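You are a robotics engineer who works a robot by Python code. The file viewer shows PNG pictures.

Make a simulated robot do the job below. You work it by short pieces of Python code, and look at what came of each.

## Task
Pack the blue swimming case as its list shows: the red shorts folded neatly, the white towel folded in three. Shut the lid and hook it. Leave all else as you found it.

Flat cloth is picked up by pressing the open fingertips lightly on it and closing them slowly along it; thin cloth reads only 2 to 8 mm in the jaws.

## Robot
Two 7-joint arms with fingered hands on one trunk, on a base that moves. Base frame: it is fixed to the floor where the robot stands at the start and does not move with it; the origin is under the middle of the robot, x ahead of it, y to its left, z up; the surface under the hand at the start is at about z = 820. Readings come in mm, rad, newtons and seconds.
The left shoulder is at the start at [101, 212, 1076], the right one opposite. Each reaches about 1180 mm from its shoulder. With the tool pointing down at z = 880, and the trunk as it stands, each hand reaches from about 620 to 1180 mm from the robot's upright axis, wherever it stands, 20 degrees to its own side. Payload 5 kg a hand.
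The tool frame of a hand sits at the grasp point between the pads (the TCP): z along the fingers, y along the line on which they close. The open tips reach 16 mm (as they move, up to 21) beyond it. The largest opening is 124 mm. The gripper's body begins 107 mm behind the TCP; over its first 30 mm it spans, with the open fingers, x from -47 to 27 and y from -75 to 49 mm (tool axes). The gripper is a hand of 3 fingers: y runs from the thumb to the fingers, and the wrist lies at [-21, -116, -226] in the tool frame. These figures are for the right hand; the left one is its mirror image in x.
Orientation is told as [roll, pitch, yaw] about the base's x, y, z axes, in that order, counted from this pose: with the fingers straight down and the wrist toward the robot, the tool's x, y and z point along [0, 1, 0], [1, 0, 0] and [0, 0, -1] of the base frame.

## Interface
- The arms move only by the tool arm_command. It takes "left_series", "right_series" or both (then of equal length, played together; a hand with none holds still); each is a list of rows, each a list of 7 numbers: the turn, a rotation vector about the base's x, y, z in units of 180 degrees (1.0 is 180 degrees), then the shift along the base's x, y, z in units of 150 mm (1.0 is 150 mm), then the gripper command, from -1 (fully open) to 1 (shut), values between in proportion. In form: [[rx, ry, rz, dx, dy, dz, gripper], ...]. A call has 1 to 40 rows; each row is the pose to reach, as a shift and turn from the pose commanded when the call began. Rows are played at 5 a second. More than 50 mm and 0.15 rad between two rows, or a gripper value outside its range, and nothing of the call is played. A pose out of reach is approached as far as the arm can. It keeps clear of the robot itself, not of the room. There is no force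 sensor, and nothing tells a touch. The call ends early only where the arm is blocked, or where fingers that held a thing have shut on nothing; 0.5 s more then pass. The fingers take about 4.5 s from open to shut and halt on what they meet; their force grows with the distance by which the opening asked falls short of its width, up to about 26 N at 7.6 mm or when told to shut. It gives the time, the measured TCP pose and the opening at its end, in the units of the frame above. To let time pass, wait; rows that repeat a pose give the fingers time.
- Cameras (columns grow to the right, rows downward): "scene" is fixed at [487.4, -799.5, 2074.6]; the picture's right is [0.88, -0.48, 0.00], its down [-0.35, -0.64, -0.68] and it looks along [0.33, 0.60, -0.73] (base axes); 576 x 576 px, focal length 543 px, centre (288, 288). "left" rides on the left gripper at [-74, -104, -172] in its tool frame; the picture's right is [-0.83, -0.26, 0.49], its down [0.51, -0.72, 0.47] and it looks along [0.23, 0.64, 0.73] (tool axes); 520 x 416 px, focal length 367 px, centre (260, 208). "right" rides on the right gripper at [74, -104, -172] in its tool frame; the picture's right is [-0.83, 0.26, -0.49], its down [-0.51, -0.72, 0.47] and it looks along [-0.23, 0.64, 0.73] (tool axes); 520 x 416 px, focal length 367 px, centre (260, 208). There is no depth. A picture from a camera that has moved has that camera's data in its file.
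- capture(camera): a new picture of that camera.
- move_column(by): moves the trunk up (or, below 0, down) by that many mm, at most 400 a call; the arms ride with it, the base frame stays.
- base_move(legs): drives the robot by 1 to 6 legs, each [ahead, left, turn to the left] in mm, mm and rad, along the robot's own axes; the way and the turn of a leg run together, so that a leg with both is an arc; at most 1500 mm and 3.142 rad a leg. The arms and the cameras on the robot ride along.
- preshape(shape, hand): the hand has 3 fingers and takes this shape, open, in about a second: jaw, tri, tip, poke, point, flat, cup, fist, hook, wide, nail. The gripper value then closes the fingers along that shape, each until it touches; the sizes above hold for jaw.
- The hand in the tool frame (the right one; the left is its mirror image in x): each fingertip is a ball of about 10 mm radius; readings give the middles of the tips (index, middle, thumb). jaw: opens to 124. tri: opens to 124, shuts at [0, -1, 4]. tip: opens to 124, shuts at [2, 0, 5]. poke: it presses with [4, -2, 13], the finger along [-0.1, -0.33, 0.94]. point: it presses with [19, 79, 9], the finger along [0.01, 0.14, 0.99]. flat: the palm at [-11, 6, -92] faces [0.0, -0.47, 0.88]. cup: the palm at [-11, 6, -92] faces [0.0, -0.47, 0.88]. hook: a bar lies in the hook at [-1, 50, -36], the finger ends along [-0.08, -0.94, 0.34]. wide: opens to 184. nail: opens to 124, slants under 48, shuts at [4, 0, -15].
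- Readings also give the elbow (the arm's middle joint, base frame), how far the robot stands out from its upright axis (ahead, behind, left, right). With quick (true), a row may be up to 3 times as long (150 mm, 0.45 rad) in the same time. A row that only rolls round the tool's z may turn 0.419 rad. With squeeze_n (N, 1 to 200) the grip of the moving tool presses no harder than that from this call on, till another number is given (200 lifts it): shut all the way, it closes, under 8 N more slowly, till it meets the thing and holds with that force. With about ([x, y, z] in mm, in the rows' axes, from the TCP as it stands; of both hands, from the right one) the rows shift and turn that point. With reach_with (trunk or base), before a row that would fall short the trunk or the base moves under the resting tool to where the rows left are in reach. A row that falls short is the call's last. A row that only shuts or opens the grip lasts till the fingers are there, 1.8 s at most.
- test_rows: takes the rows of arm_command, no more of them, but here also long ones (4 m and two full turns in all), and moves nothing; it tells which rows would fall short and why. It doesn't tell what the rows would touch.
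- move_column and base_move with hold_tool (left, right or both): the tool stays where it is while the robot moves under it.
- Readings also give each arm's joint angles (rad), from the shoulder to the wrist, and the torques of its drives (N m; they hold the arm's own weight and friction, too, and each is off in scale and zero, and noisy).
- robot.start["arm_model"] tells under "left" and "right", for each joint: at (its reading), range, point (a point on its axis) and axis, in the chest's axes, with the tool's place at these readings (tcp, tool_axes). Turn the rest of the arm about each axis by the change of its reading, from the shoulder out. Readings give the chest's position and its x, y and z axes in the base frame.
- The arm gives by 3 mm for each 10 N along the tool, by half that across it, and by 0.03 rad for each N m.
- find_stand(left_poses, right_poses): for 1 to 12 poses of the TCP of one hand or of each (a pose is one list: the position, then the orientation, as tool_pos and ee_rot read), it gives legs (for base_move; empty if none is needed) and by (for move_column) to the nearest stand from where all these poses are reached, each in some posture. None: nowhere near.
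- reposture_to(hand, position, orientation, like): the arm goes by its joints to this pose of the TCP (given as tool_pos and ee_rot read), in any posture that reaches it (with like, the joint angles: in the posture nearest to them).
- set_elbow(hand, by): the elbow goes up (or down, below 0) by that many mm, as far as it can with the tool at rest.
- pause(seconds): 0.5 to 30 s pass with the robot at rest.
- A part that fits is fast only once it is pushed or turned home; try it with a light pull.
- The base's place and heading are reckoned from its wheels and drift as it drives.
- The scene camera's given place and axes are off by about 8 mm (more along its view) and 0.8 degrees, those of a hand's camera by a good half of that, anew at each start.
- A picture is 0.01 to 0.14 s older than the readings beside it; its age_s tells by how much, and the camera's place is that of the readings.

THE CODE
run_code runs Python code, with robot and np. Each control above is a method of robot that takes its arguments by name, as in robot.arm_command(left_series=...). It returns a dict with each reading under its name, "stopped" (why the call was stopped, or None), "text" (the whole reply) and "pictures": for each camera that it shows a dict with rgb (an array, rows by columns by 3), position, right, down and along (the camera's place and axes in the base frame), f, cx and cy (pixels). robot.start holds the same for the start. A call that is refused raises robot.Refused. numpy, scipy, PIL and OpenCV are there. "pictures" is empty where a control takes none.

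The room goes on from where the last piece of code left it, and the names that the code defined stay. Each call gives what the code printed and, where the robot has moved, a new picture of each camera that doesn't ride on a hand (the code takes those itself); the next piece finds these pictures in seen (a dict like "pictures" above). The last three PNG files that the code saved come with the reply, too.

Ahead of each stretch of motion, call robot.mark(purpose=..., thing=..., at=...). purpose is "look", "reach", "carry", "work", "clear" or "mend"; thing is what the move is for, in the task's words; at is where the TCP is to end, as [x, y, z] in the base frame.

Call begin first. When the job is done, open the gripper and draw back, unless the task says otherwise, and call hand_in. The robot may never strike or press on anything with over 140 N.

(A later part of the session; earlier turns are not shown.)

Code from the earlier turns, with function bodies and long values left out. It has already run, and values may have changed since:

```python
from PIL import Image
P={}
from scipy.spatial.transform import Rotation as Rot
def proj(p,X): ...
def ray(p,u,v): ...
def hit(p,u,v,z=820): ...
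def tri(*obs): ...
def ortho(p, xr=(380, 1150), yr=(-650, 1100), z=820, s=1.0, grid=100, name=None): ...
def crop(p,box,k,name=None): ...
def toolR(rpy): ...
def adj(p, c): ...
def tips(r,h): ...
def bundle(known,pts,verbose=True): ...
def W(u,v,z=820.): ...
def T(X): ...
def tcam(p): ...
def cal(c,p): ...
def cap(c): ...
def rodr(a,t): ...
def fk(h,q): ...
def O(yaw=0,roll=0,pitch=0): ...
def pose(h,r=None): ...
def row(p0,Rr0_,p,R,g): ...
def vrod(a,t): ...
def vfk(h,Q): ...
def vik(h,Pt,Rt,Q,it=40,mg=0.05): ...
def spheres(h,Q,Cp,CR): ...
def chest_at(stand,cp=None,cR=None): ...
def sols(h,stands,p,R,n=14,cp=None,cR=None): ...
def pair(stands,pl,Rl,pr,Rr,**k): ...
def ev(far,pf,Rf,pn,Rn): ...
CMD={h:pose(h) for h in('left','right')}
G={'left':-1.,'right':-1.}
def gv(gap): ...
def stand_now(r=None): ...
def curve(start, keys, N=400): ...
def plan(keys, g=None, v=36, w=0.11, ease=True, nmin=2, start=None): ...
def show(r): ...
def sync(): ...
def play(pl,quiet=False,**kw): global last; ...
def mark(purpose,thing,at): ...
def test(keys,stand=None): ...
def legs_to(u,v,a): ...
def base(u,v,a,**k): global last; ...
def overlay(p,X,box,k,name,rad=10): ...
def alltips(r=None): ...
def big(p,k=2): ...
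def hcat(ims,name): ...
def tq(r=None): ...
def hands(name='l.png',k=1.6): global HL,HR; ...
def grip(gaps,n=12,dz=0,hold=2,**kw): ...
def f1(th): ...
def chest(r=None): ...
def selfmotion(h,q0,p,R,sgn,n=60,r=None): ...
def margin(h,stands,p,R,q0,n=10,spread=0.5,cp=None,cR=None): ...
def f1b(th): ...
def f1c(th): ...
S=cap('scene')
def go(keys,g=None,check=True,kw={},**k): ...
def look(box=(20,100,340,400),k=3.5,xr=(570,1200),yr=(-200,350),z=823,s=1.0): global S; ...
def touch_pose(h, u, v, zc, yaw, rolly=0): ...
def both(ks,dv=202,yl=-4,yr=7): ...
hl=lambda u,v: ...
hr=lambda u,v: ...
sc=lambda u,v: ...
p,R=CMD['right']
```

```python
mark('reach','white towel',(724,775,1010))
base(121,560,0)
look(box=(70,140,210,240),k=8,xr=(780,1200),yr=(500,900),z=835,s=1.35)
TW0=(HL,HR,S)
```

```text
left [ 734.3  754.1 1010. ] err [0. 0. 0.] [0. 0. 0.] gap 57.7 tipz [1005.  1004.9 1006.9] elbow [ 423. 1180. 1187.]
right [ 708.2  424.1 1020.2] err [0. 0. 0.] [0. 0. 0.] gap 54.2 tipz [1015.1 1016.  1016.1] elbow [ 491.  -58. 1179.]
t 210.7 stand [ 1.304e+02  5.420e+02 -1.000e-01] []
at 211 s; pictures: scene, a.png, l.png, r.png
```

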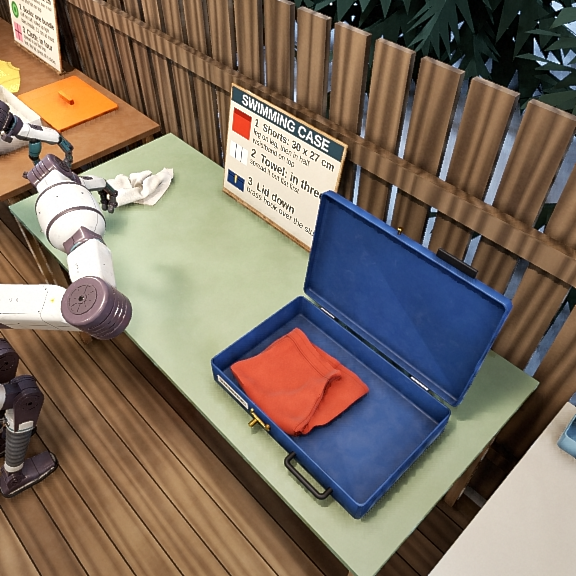

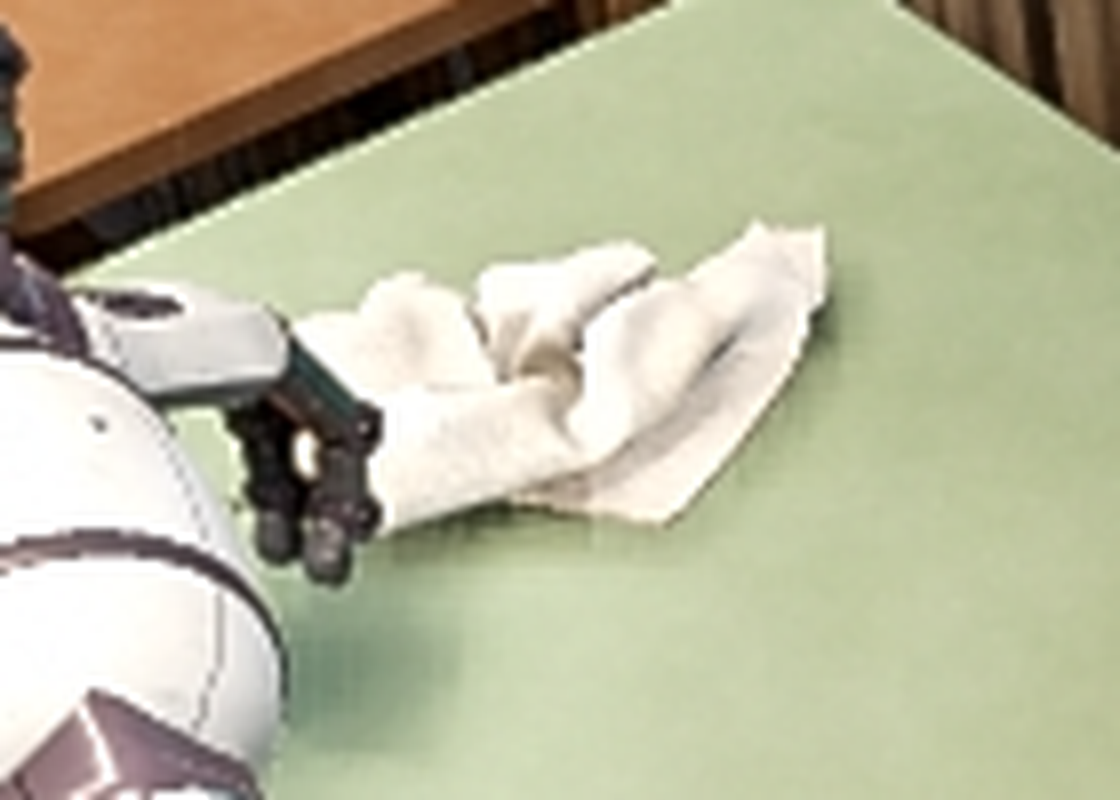

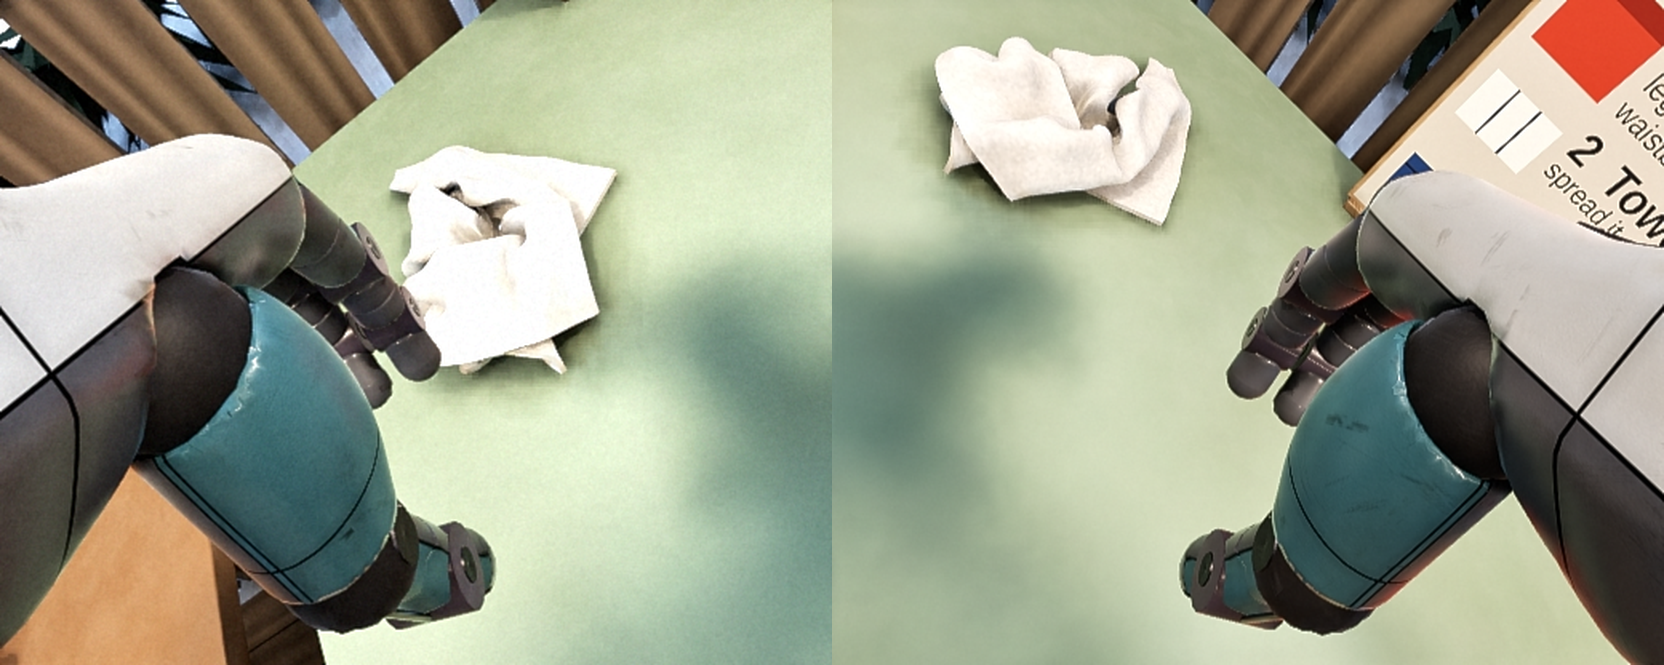

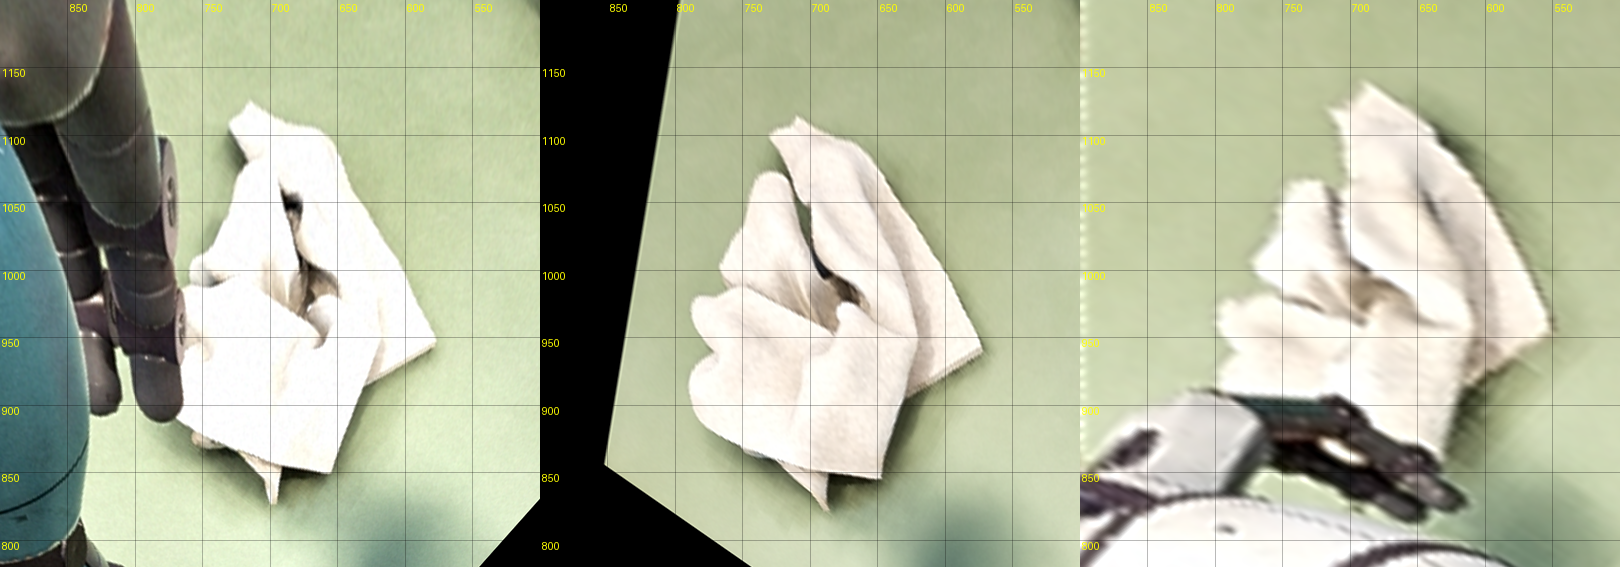

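```python
def avg(c,n=4):
    ps=[cap(c) for _ in range(n)];q=dict(ps[0]);q['rgb']=np.mean([p['rgb'] for p in ps],0).round().astype(np.uint8);return q
def enh(p,box,k,name=None,lo=110):
    a=np.array(crop(p,box,k)).astype(float);a=np.clip((a-lo)/(255-lo),0,1)**1.8*255
    im=Image.fromarray(a.astype(np.uint8))
    if name: im.save(name)
    return im
AL=avg('left');AR=avg('right');AS=avg('scene')
enh(AL,(230,80,400,245),6.5,'l.png');enh(AR,(55,10,235,150),7,'r.png')
enh(cal('scene',P['scene']),(95,158,185,215),13,'a.png')
```

```text
at 211 s; pictures: l.png, r.png, a.png
```

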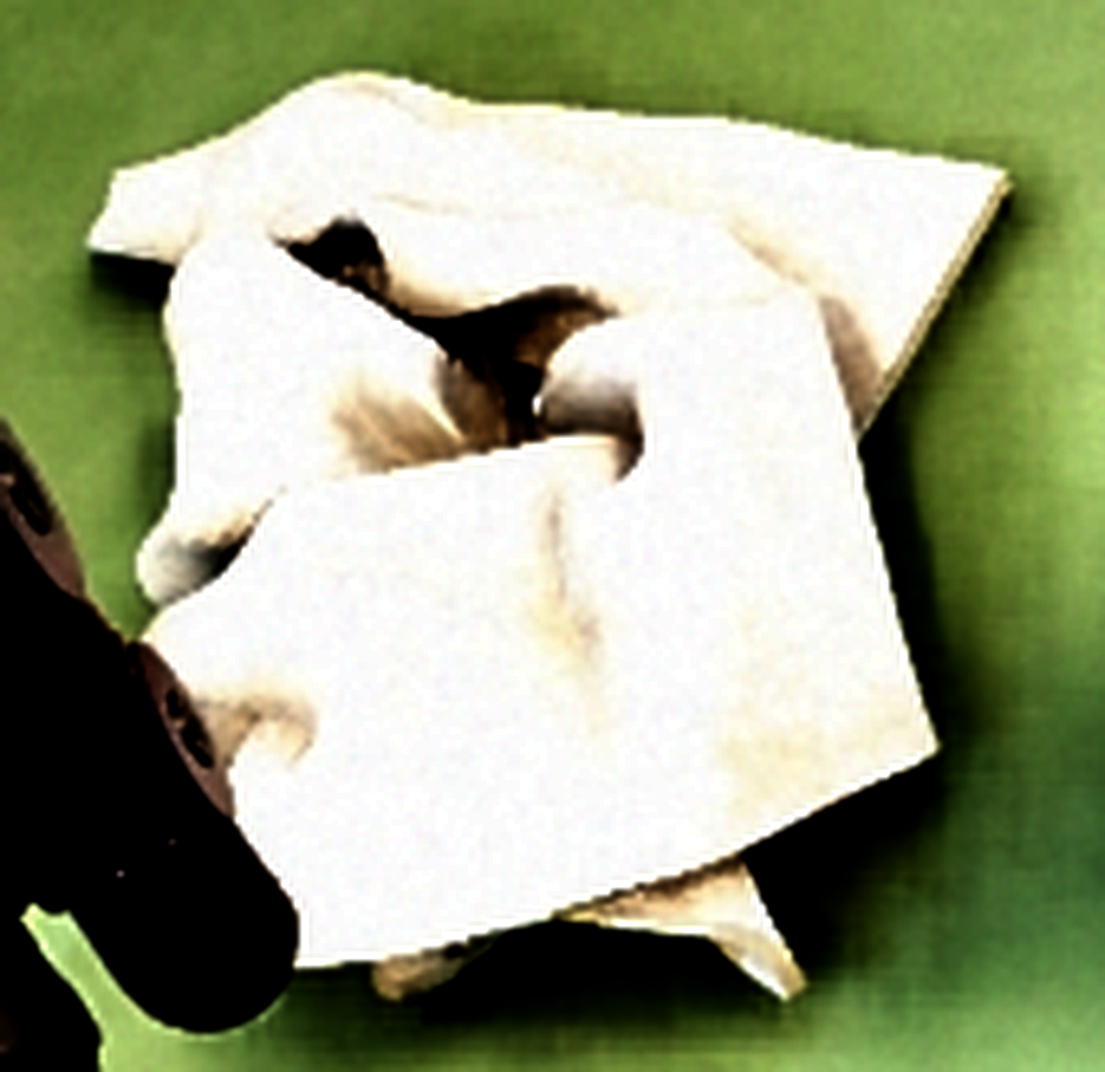

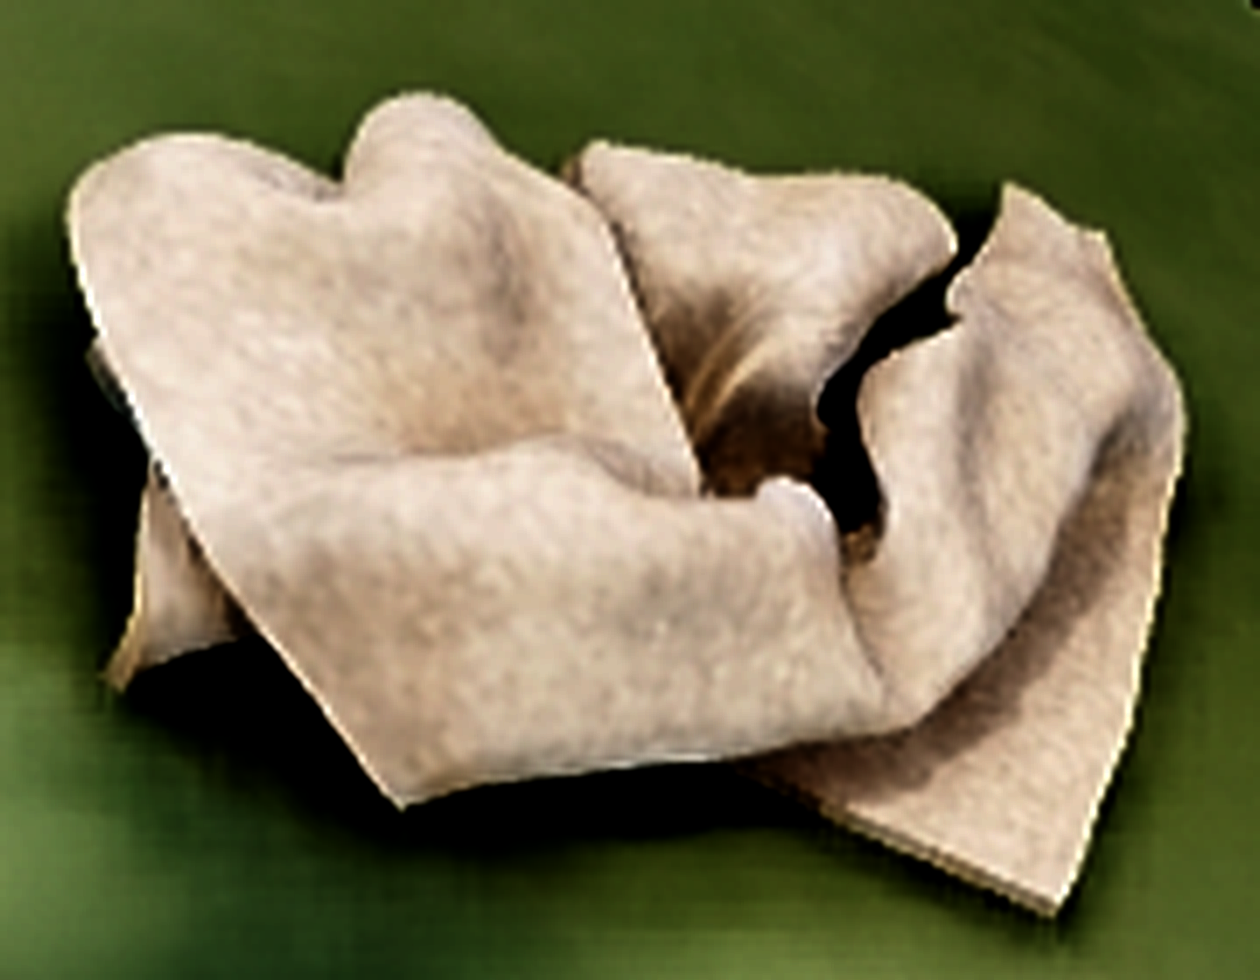

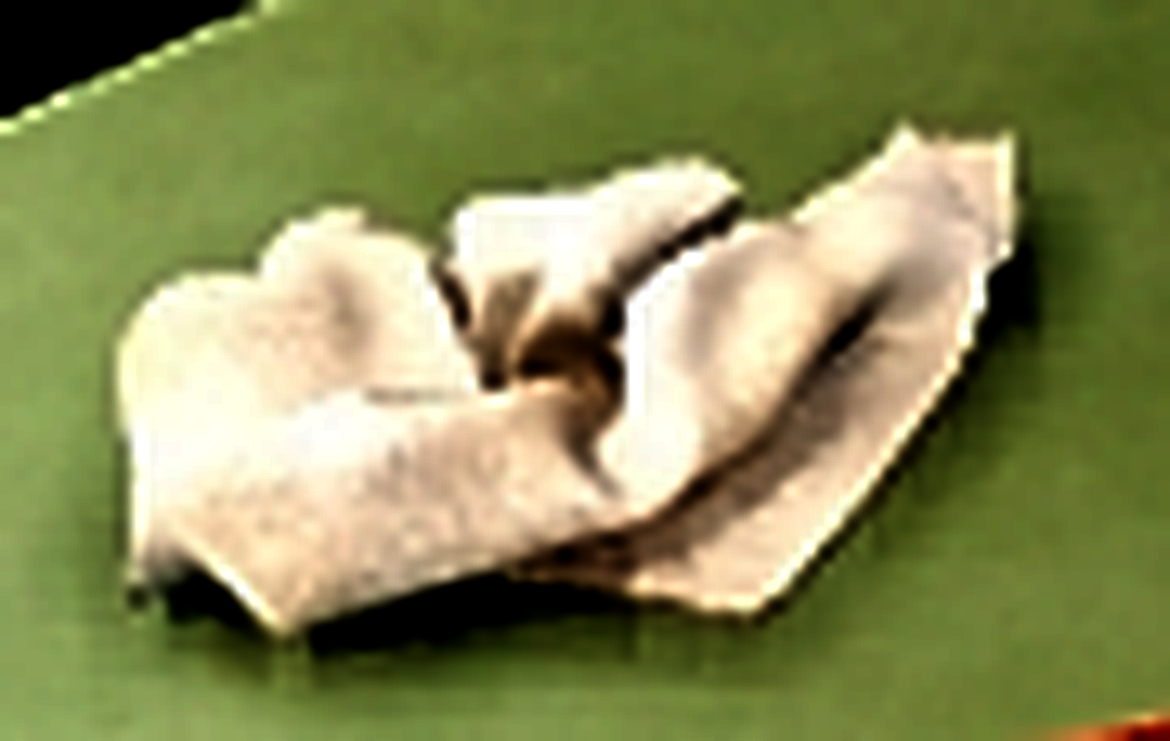

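```python
al=lambda u,v:(AL,230+u/6.5,80+v/6.5)
ar=lambda u,v:(AR,55+u/7,10+v/7)
S00=cal('scene',P['scene']);as_=lambda u,v:(S00,95+u/13,158+v/13)
for n,a,b,c in[('A',(940,748),(402,808),(283,635)),('B',(1012,180),(1058,912),(762,610)),('C1',(88,245),(1010,183),(905,125)),('C2',(115,175),(1105,235),(1012,135)),('D',(795,998),(115,690),(135,595)),('bend',(812,292),(890,725),(630,520))]:
    X,e=tri(al(*a),ar(*b));print(n,X.round(1),e,'scene at that z',hit(S00,*as_(*c)[1:],X[2]).round(0))
overlay(AS,alltips(),(0,100,160,260),7,'a.png')
```

```text
A [855.6 653.6 824.1] [1.2 1.2] scene at that z [862. 648. 824.]
B [950.  575.  827.9] [0.9 0.9] scene at that z [963. 560. 828.]
C1 [1101.6  729.8  836.6] [2.4 2.4] scene at that z [1118.  712.  837.]
C2 [1129.   715.6  827.8] [3.1 3.1] scene at that z [1144.  697.  828.]
D [834.9 698.3 817. ] [1.4 1.4] scene at that z [845. 701. 817.]
bend [940.9 619.5 842.4] [2.8 2.8] scene at that z [951. 602. 842.]
at 211 s; pictures: a.png
```

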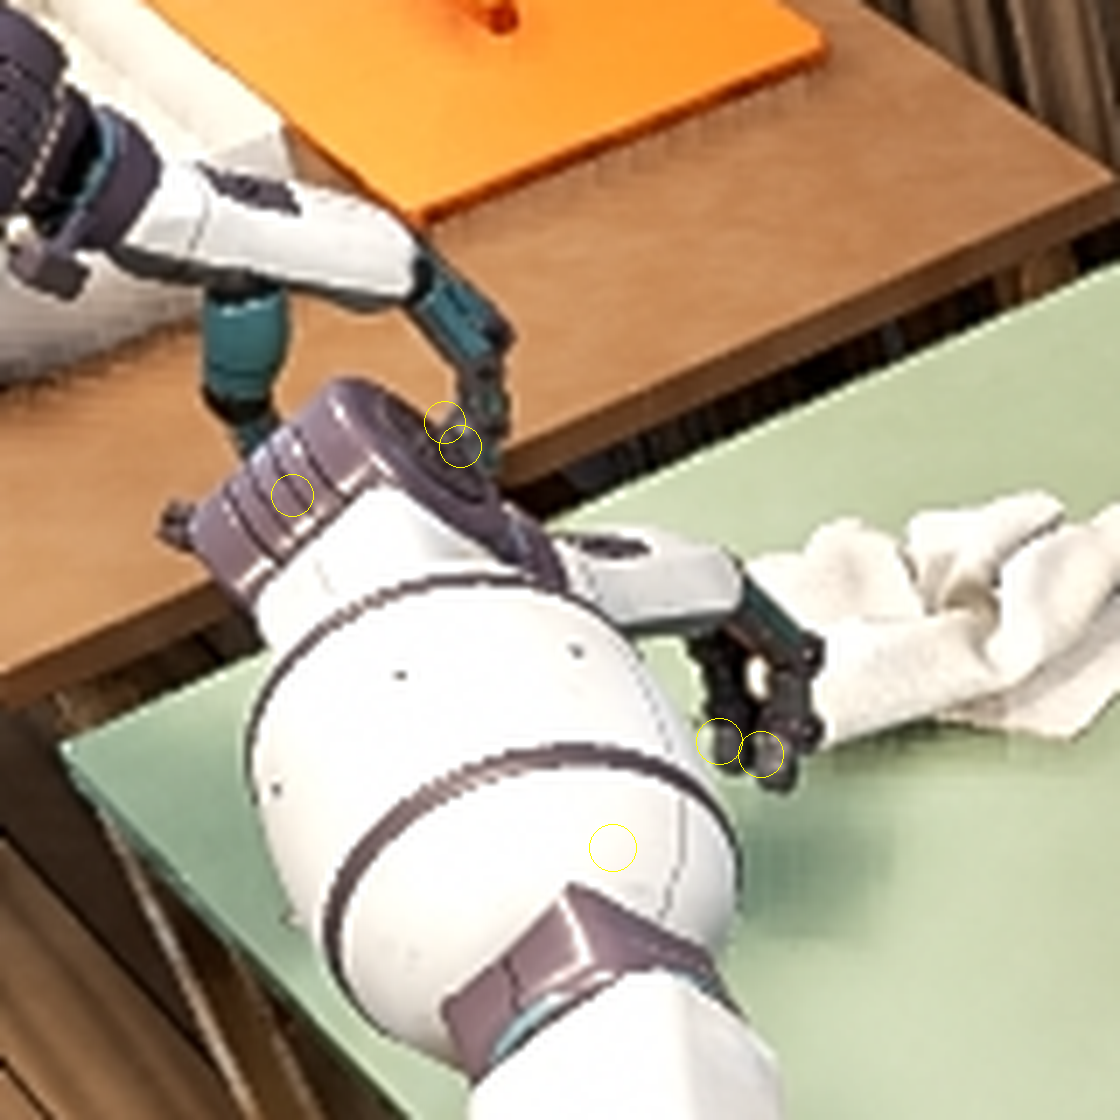

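```python
SOFF=np.array([-9.,13,0])
_cap0=cap
def cap(c):
    q=_cap0(c)
    if c=='scene': q['position']=q['position']+SOFF
    return q
mark('reach','white towel',(1095,700,895))
go({'left':[([950,735,975],O(-28)),([1095,700,897],O(-45))],'right':[([880,540,965],O(25)),([976,604,897],O(28))]},g={'left':gv(62),'right':gv(42)},v=30)
look(box=(70,120,230,240),k=7,xr=(880,1180),yr=(520,820),z=830,s=1.8)
```

```text
left [1094.8  699.1  897. ] err [-0.2 -0.9  0. ] [ 0.  -0.2  0.2] gap 61.1 tipz [891.8 892.1 892.1] elbow [ 637. 1006. 1121.]
right [975.9 603.3 896.7] err [-0.1 -0.7 -0.3] [ 0.2  0.1 -0. ] gap 41.5 tipz [891.8 892.2 892.4] elbow [ 668.  142. 1124.]
t 214.1 stand [ 1.304e+02  5.419e+02 -1.000e-01] [("left joints allow a turn about the tool's z of", [0.175, -1.047]), ("right joints allow a turn about the tool's z of", [1.571, -2.443])]
at 214 s; pictures: scene, a.png, l.png, r.png
```

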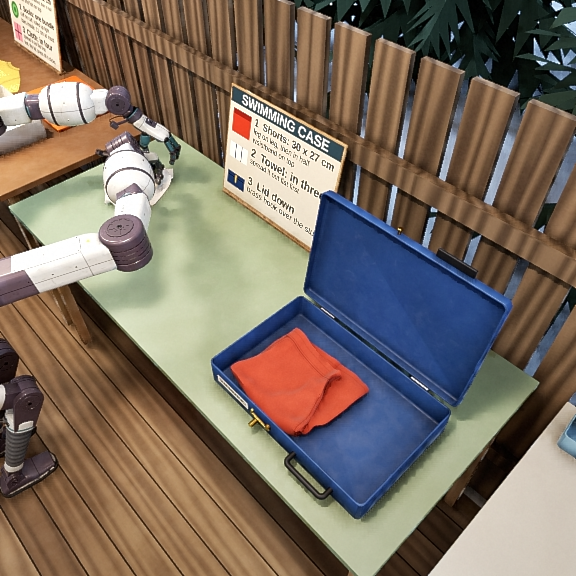

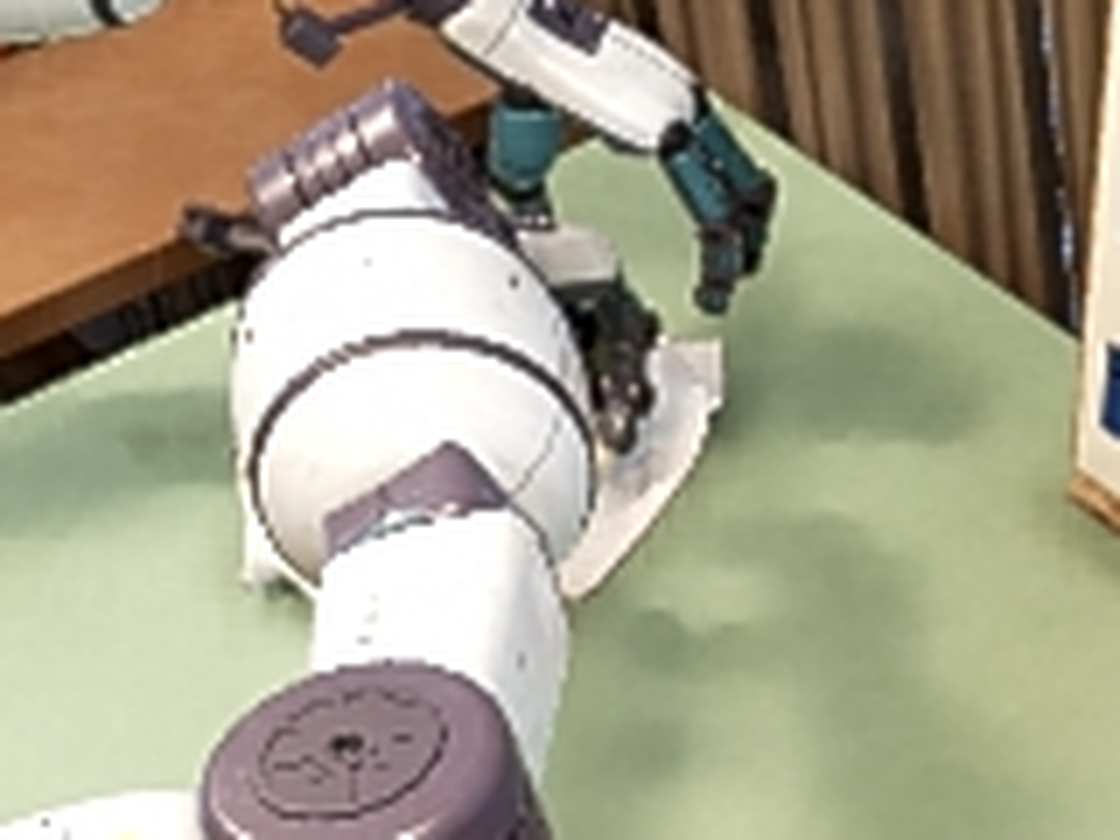

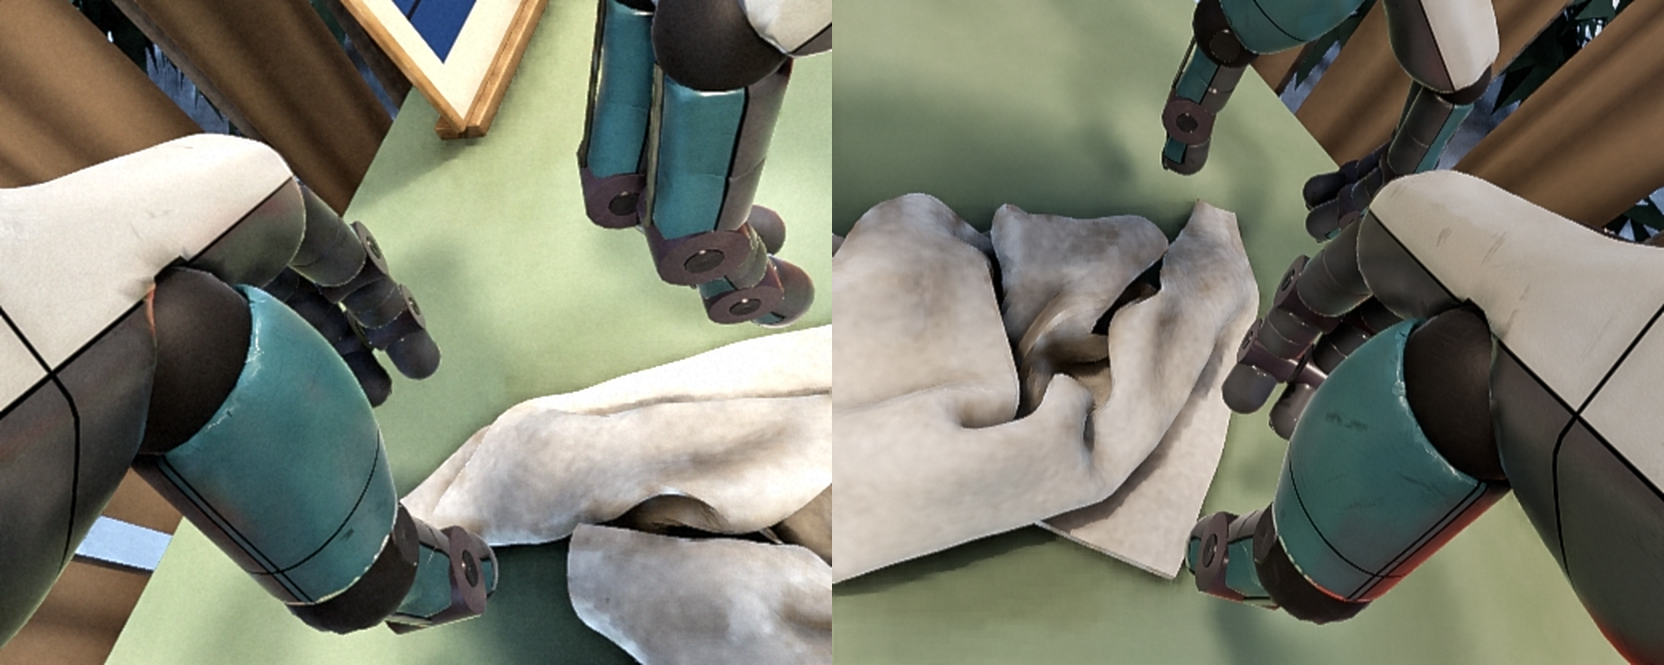

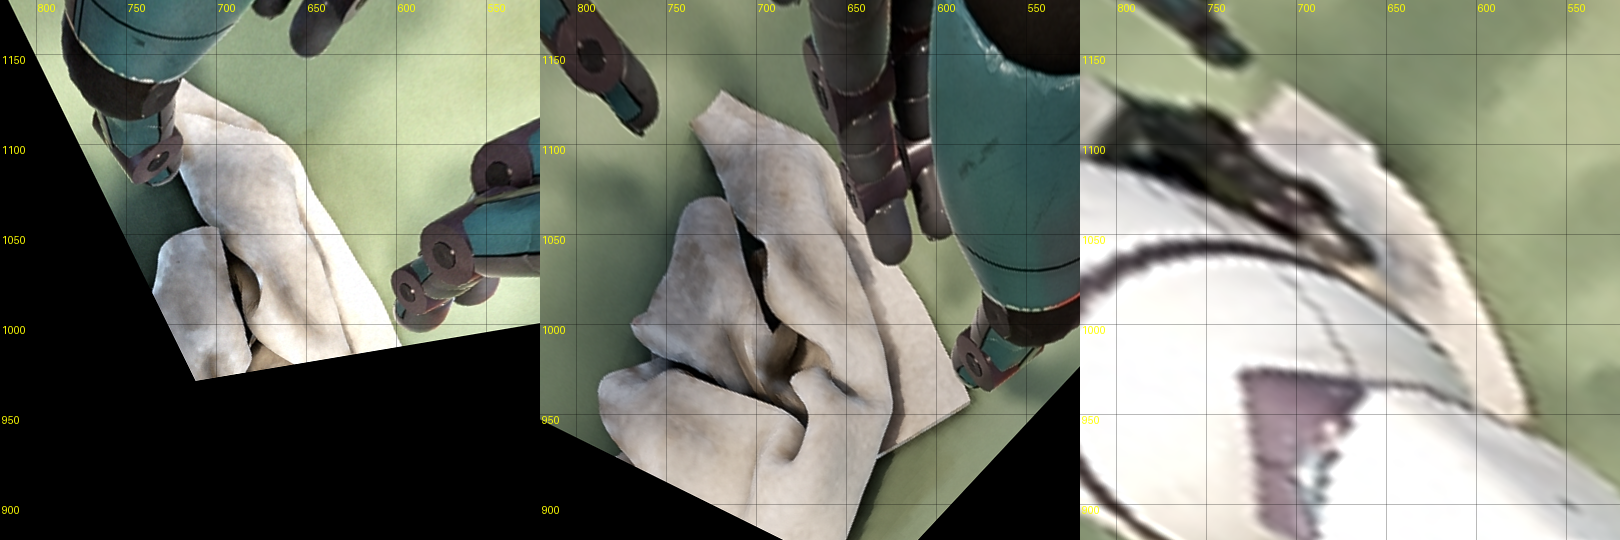

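```python
AL2=avg('left');AR2=avg('right')
crop(AL2,(235,190,520,416),4,'l.png');crop(AR2,(90,105,290,375),4.2,'r.png')
```

```text
at 214 s; pictures: l.png, r.png
```

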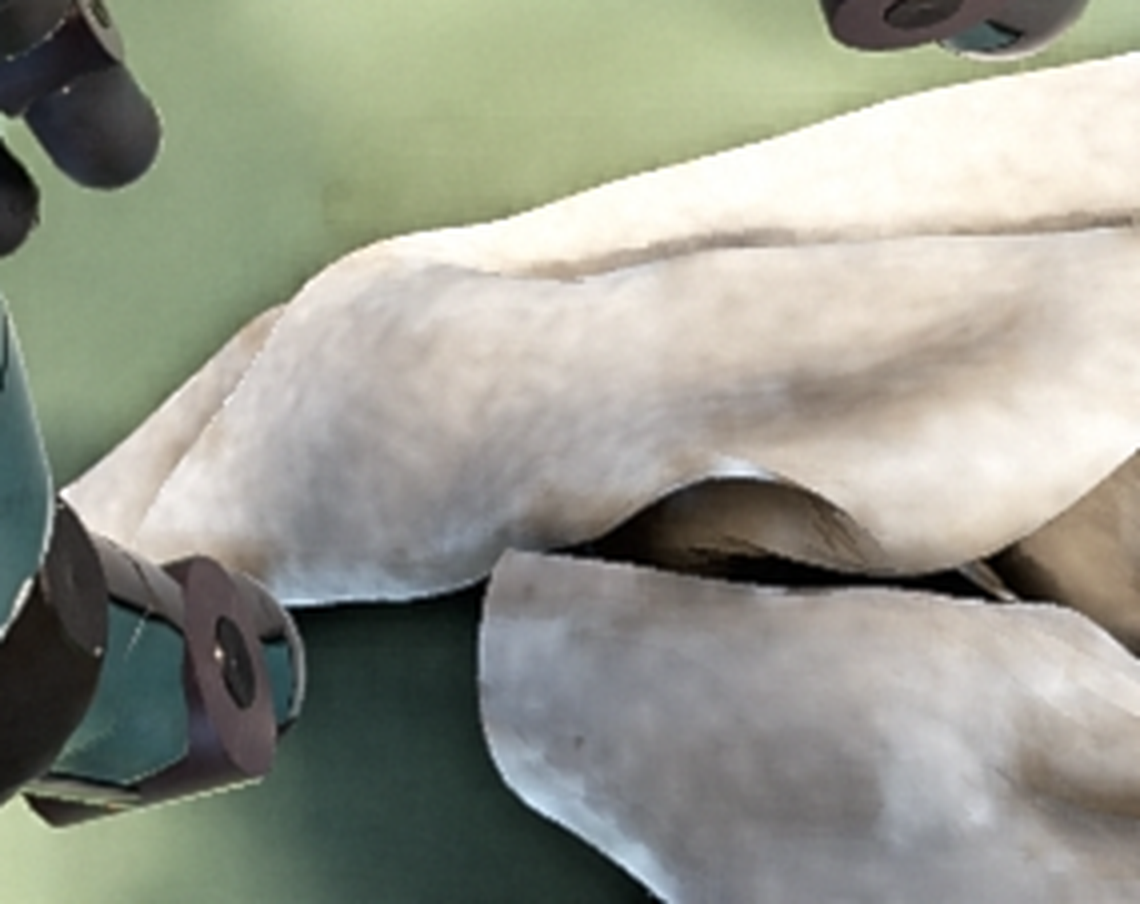

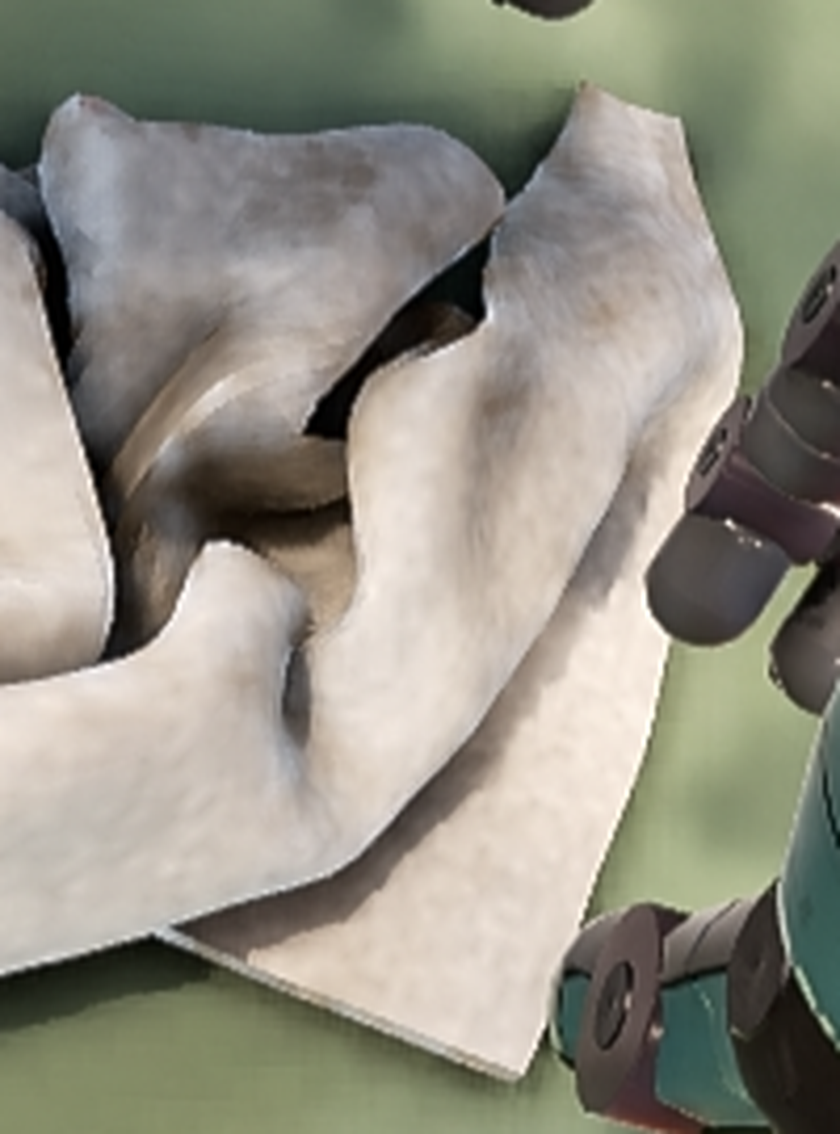

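```python
mark('reach','white towel',(1112,703,836))
go({'left':[([1111,703,865],O(-45)),([1112,703,835.5],O(-45))],'right':[([985,607,865],O(28)),([986,607,834.5],O(28,0,0))]},g={'left':gv(46),'right':gv(40)},v=12);tq()
hands()
```

```text
left [1111.1  702.   836.2] err [-0.9 -1.   0.7] [ 0.  -0.3  0.2] gap 45.3 tipz [831.3 831.2 832.1] elbow [ 647.  994. 1091.]
right [986.  606.6 837.3] err [-0.  -0.4  2.8] [ 0.3 -0.  -0.1] gap 40.0 tipz [832.5 832.2 833. ] elbow [ 673.  149. 1091.]
t 216.1 stand [ 1.304e+02  5.419e+02 -1.000e-01] [("left joints allow a turn about the tool's z of", [0.0, -0.873]), ("right joints allow a turn about the tool's z of", [1.745, -2.443])]
   left [53.25, 2.78, 20.22, -1.53, 0.73, 1.44, 0.44] [[-8.1, 31.9, 5.0], [16.0, 32.7, 5.2], [0.1, -34.1, 4.0]]
   right [63.9, -1.95, 20.13, -0.71, -0.49, 0.49, 0.25] [[7.3, 29.6, 4.9], [-14.4, 30.5, 5.1], [0.3, -30.7, 4.2]]
at 216 s; pictures: scene, l.png
```

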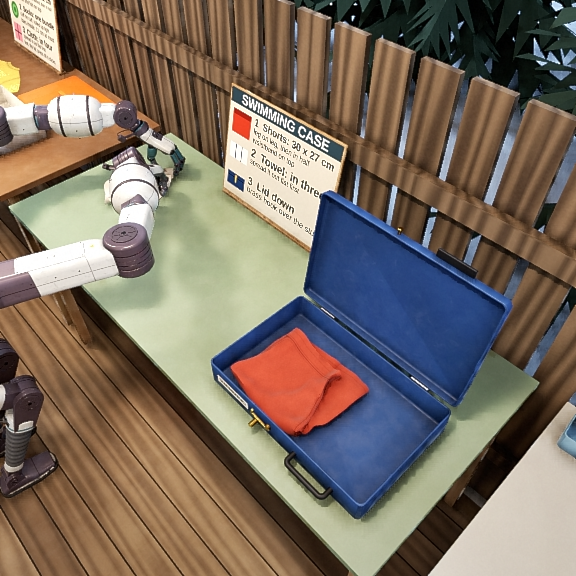

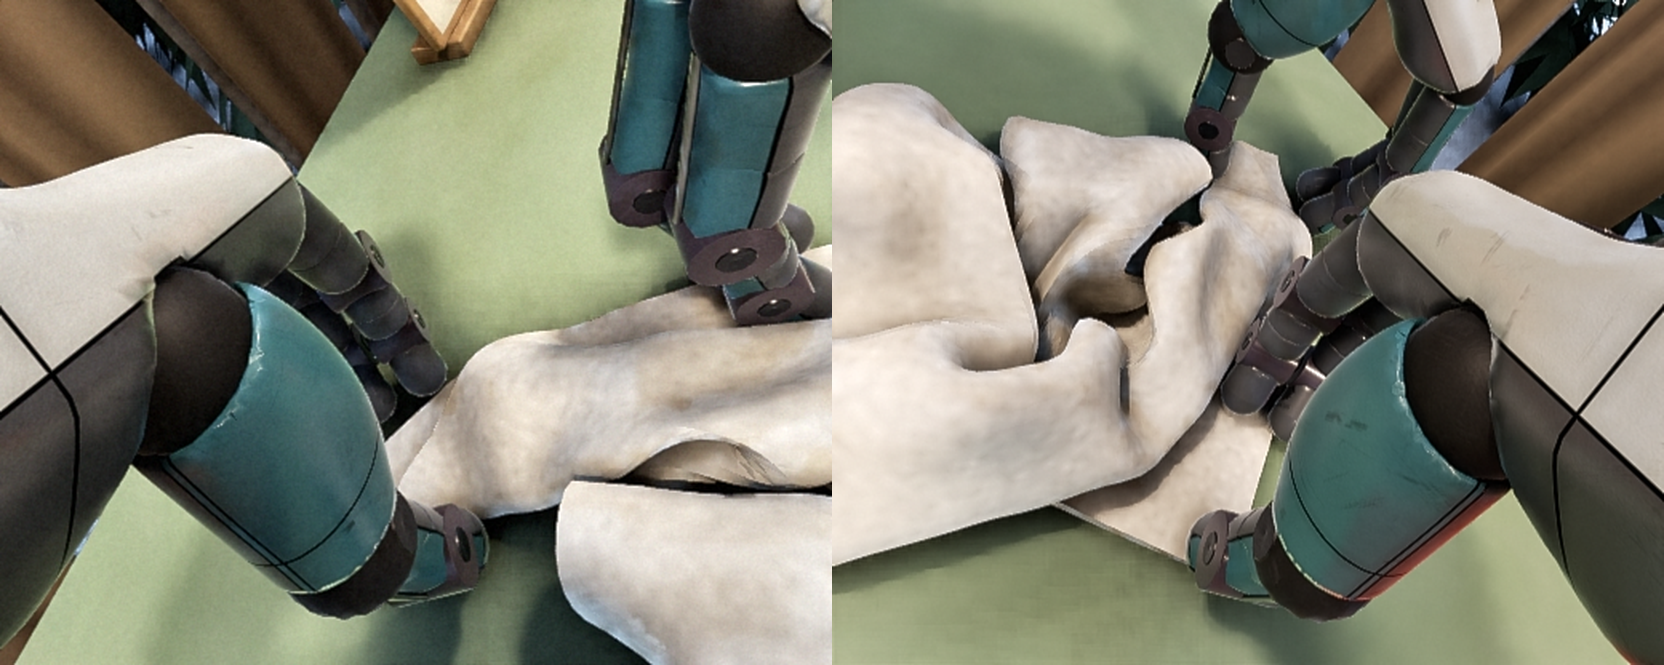

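```python
def shut(hs,z0,z1,n=5):
    pl={}
    for h in hs:
        p,R=CMD[h];g0=G[h]
        pl[h]=[(np.array([p[0],p[1],z0[h]+(z1[h]-z0[h])*(i+1)/n]),R,g0+(1-g0)*(i+1)/n) for i in range(n)]
        pl[h].append(pl[h][-1])
    return play(pl)
mark('work','white towel',(1112,703,836))
shut(['left','right'],{'left':835,'right':835.7},{'left':833.5,'right':834.2});tq()
hands()
```

```text
left [1110.9  701.4  835.4] err [-1.1 -1.6  1.9] [ 0.  -0.3  0.2] gap 13.3 tipz [831.6 832.4 834. ] elbow [ 647.  994. 1091.]
right [985.9 605.8 836.8] err [-0.1 -1.2  2.6] [ 0.3 -0.  -0.1] gap 11.5 tipz [833.1 833.5 835.9] elbow [ 673.  149. 1090.]
t 218.0 stand [ 1.304e+02  5.419e+02 -1.000e-01] [("left joints allow a turn about the tool's z of", [0.0, -0.873]), ("right joints allow a turn about the tool's z of", [1.745, -2.443])]
   left [51.69, 2.45, 19.31, -1.43, 0.61, 1.24, 0.41] [[-7.7, 17.0, 3.8], [14.8, 13.7, 3.1], [-2.6, -7.0, 1.4]]
   right [65.54, -1.87, 20.43, 0.17, -0.08, 0.71, 0.31] [[9.2, 12.8, 3.8], [-15.9, 10.9, 3.3], [3.0, -8.2, 0.9]]
at 218 s; pictures: scene, l.png
```

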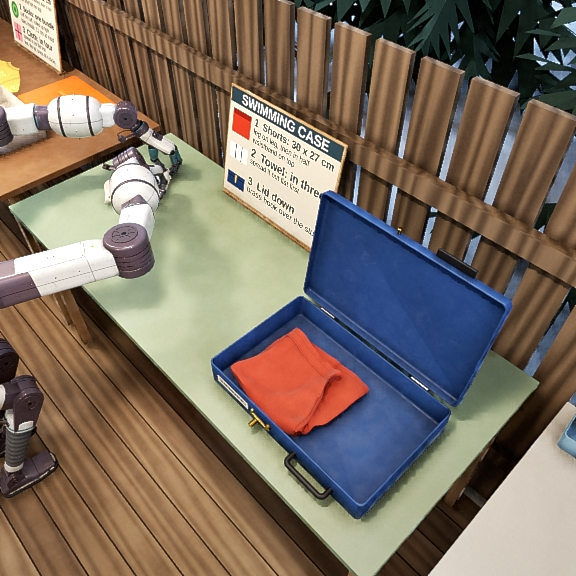

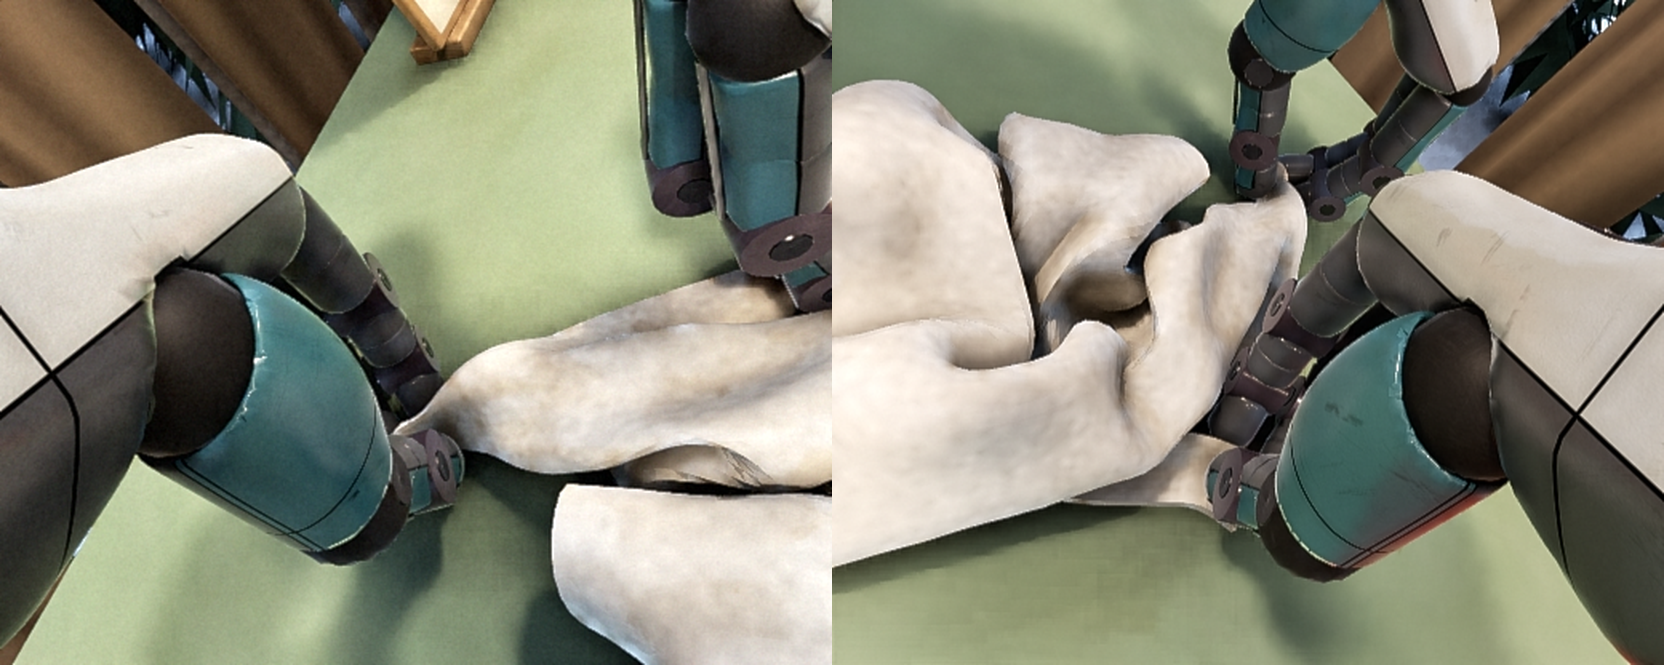

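```python
G0={h:CMD[h] for h in CMD};c0=(G0['left'][0]+G0['right'][0])/2
def rigid(c,yaw,pitch=0,spread=0,G0=G0,c0=c0):
    Rr=Rot.from_euler('y',pitch,degrees=True).as_matrix()@Rot.from_euler('z',yaw,degrees=True).as_matrix();o={}
    for h in G0:
        d=G0[h][0]-c0;d=d*(1+spread/2/np.linalg.norm(d));o[h]=(np.array(c,float)+Rr@d,Rr@G0[h][1])
    return o
def seq(ks): return {h:[k[h] for k in ks] for h in ks[0]}
ks=[rigid([1040,650,900],3),rigid([980,630,1050],25,-6),rigid([900,600,1200],48,-16),rigid([880,595,1270],53,-20)]
mark('carry','white towel',ks[-1]['left'][0])
go(seq(ks),v=30)
S=cap('scene');crop(S,(0,40,240,280),4.5,'a.png');hands()
```

```text
left [ 879.7  672.2 1269.6] err [-0.  -2.   0.1] [ 0.2  0.1 -0.2] gap 7.8 tipz [1270.3 1269.2 1265.8] elbow [ 493. 1060. 1337.]
right [ 880.   514.5 1270.6] err [-0.3 -1.3  0.1] [-0.   0.3 -0.2] gap 4.7 tipz [1264.5 1274.3 1267.3] elbow [ 602.   83. 1248.]
t 222.4 stand [ 1.304e+02  5.419e+02 -1.000e-01] [("left joints allow a turn about the tool's z of", [2.443, -0.698]), ("right joints allow a turn about the tool's z of", [1.745, -1.571])]
at 225 s; pictures: scene, a.png, l.png
```

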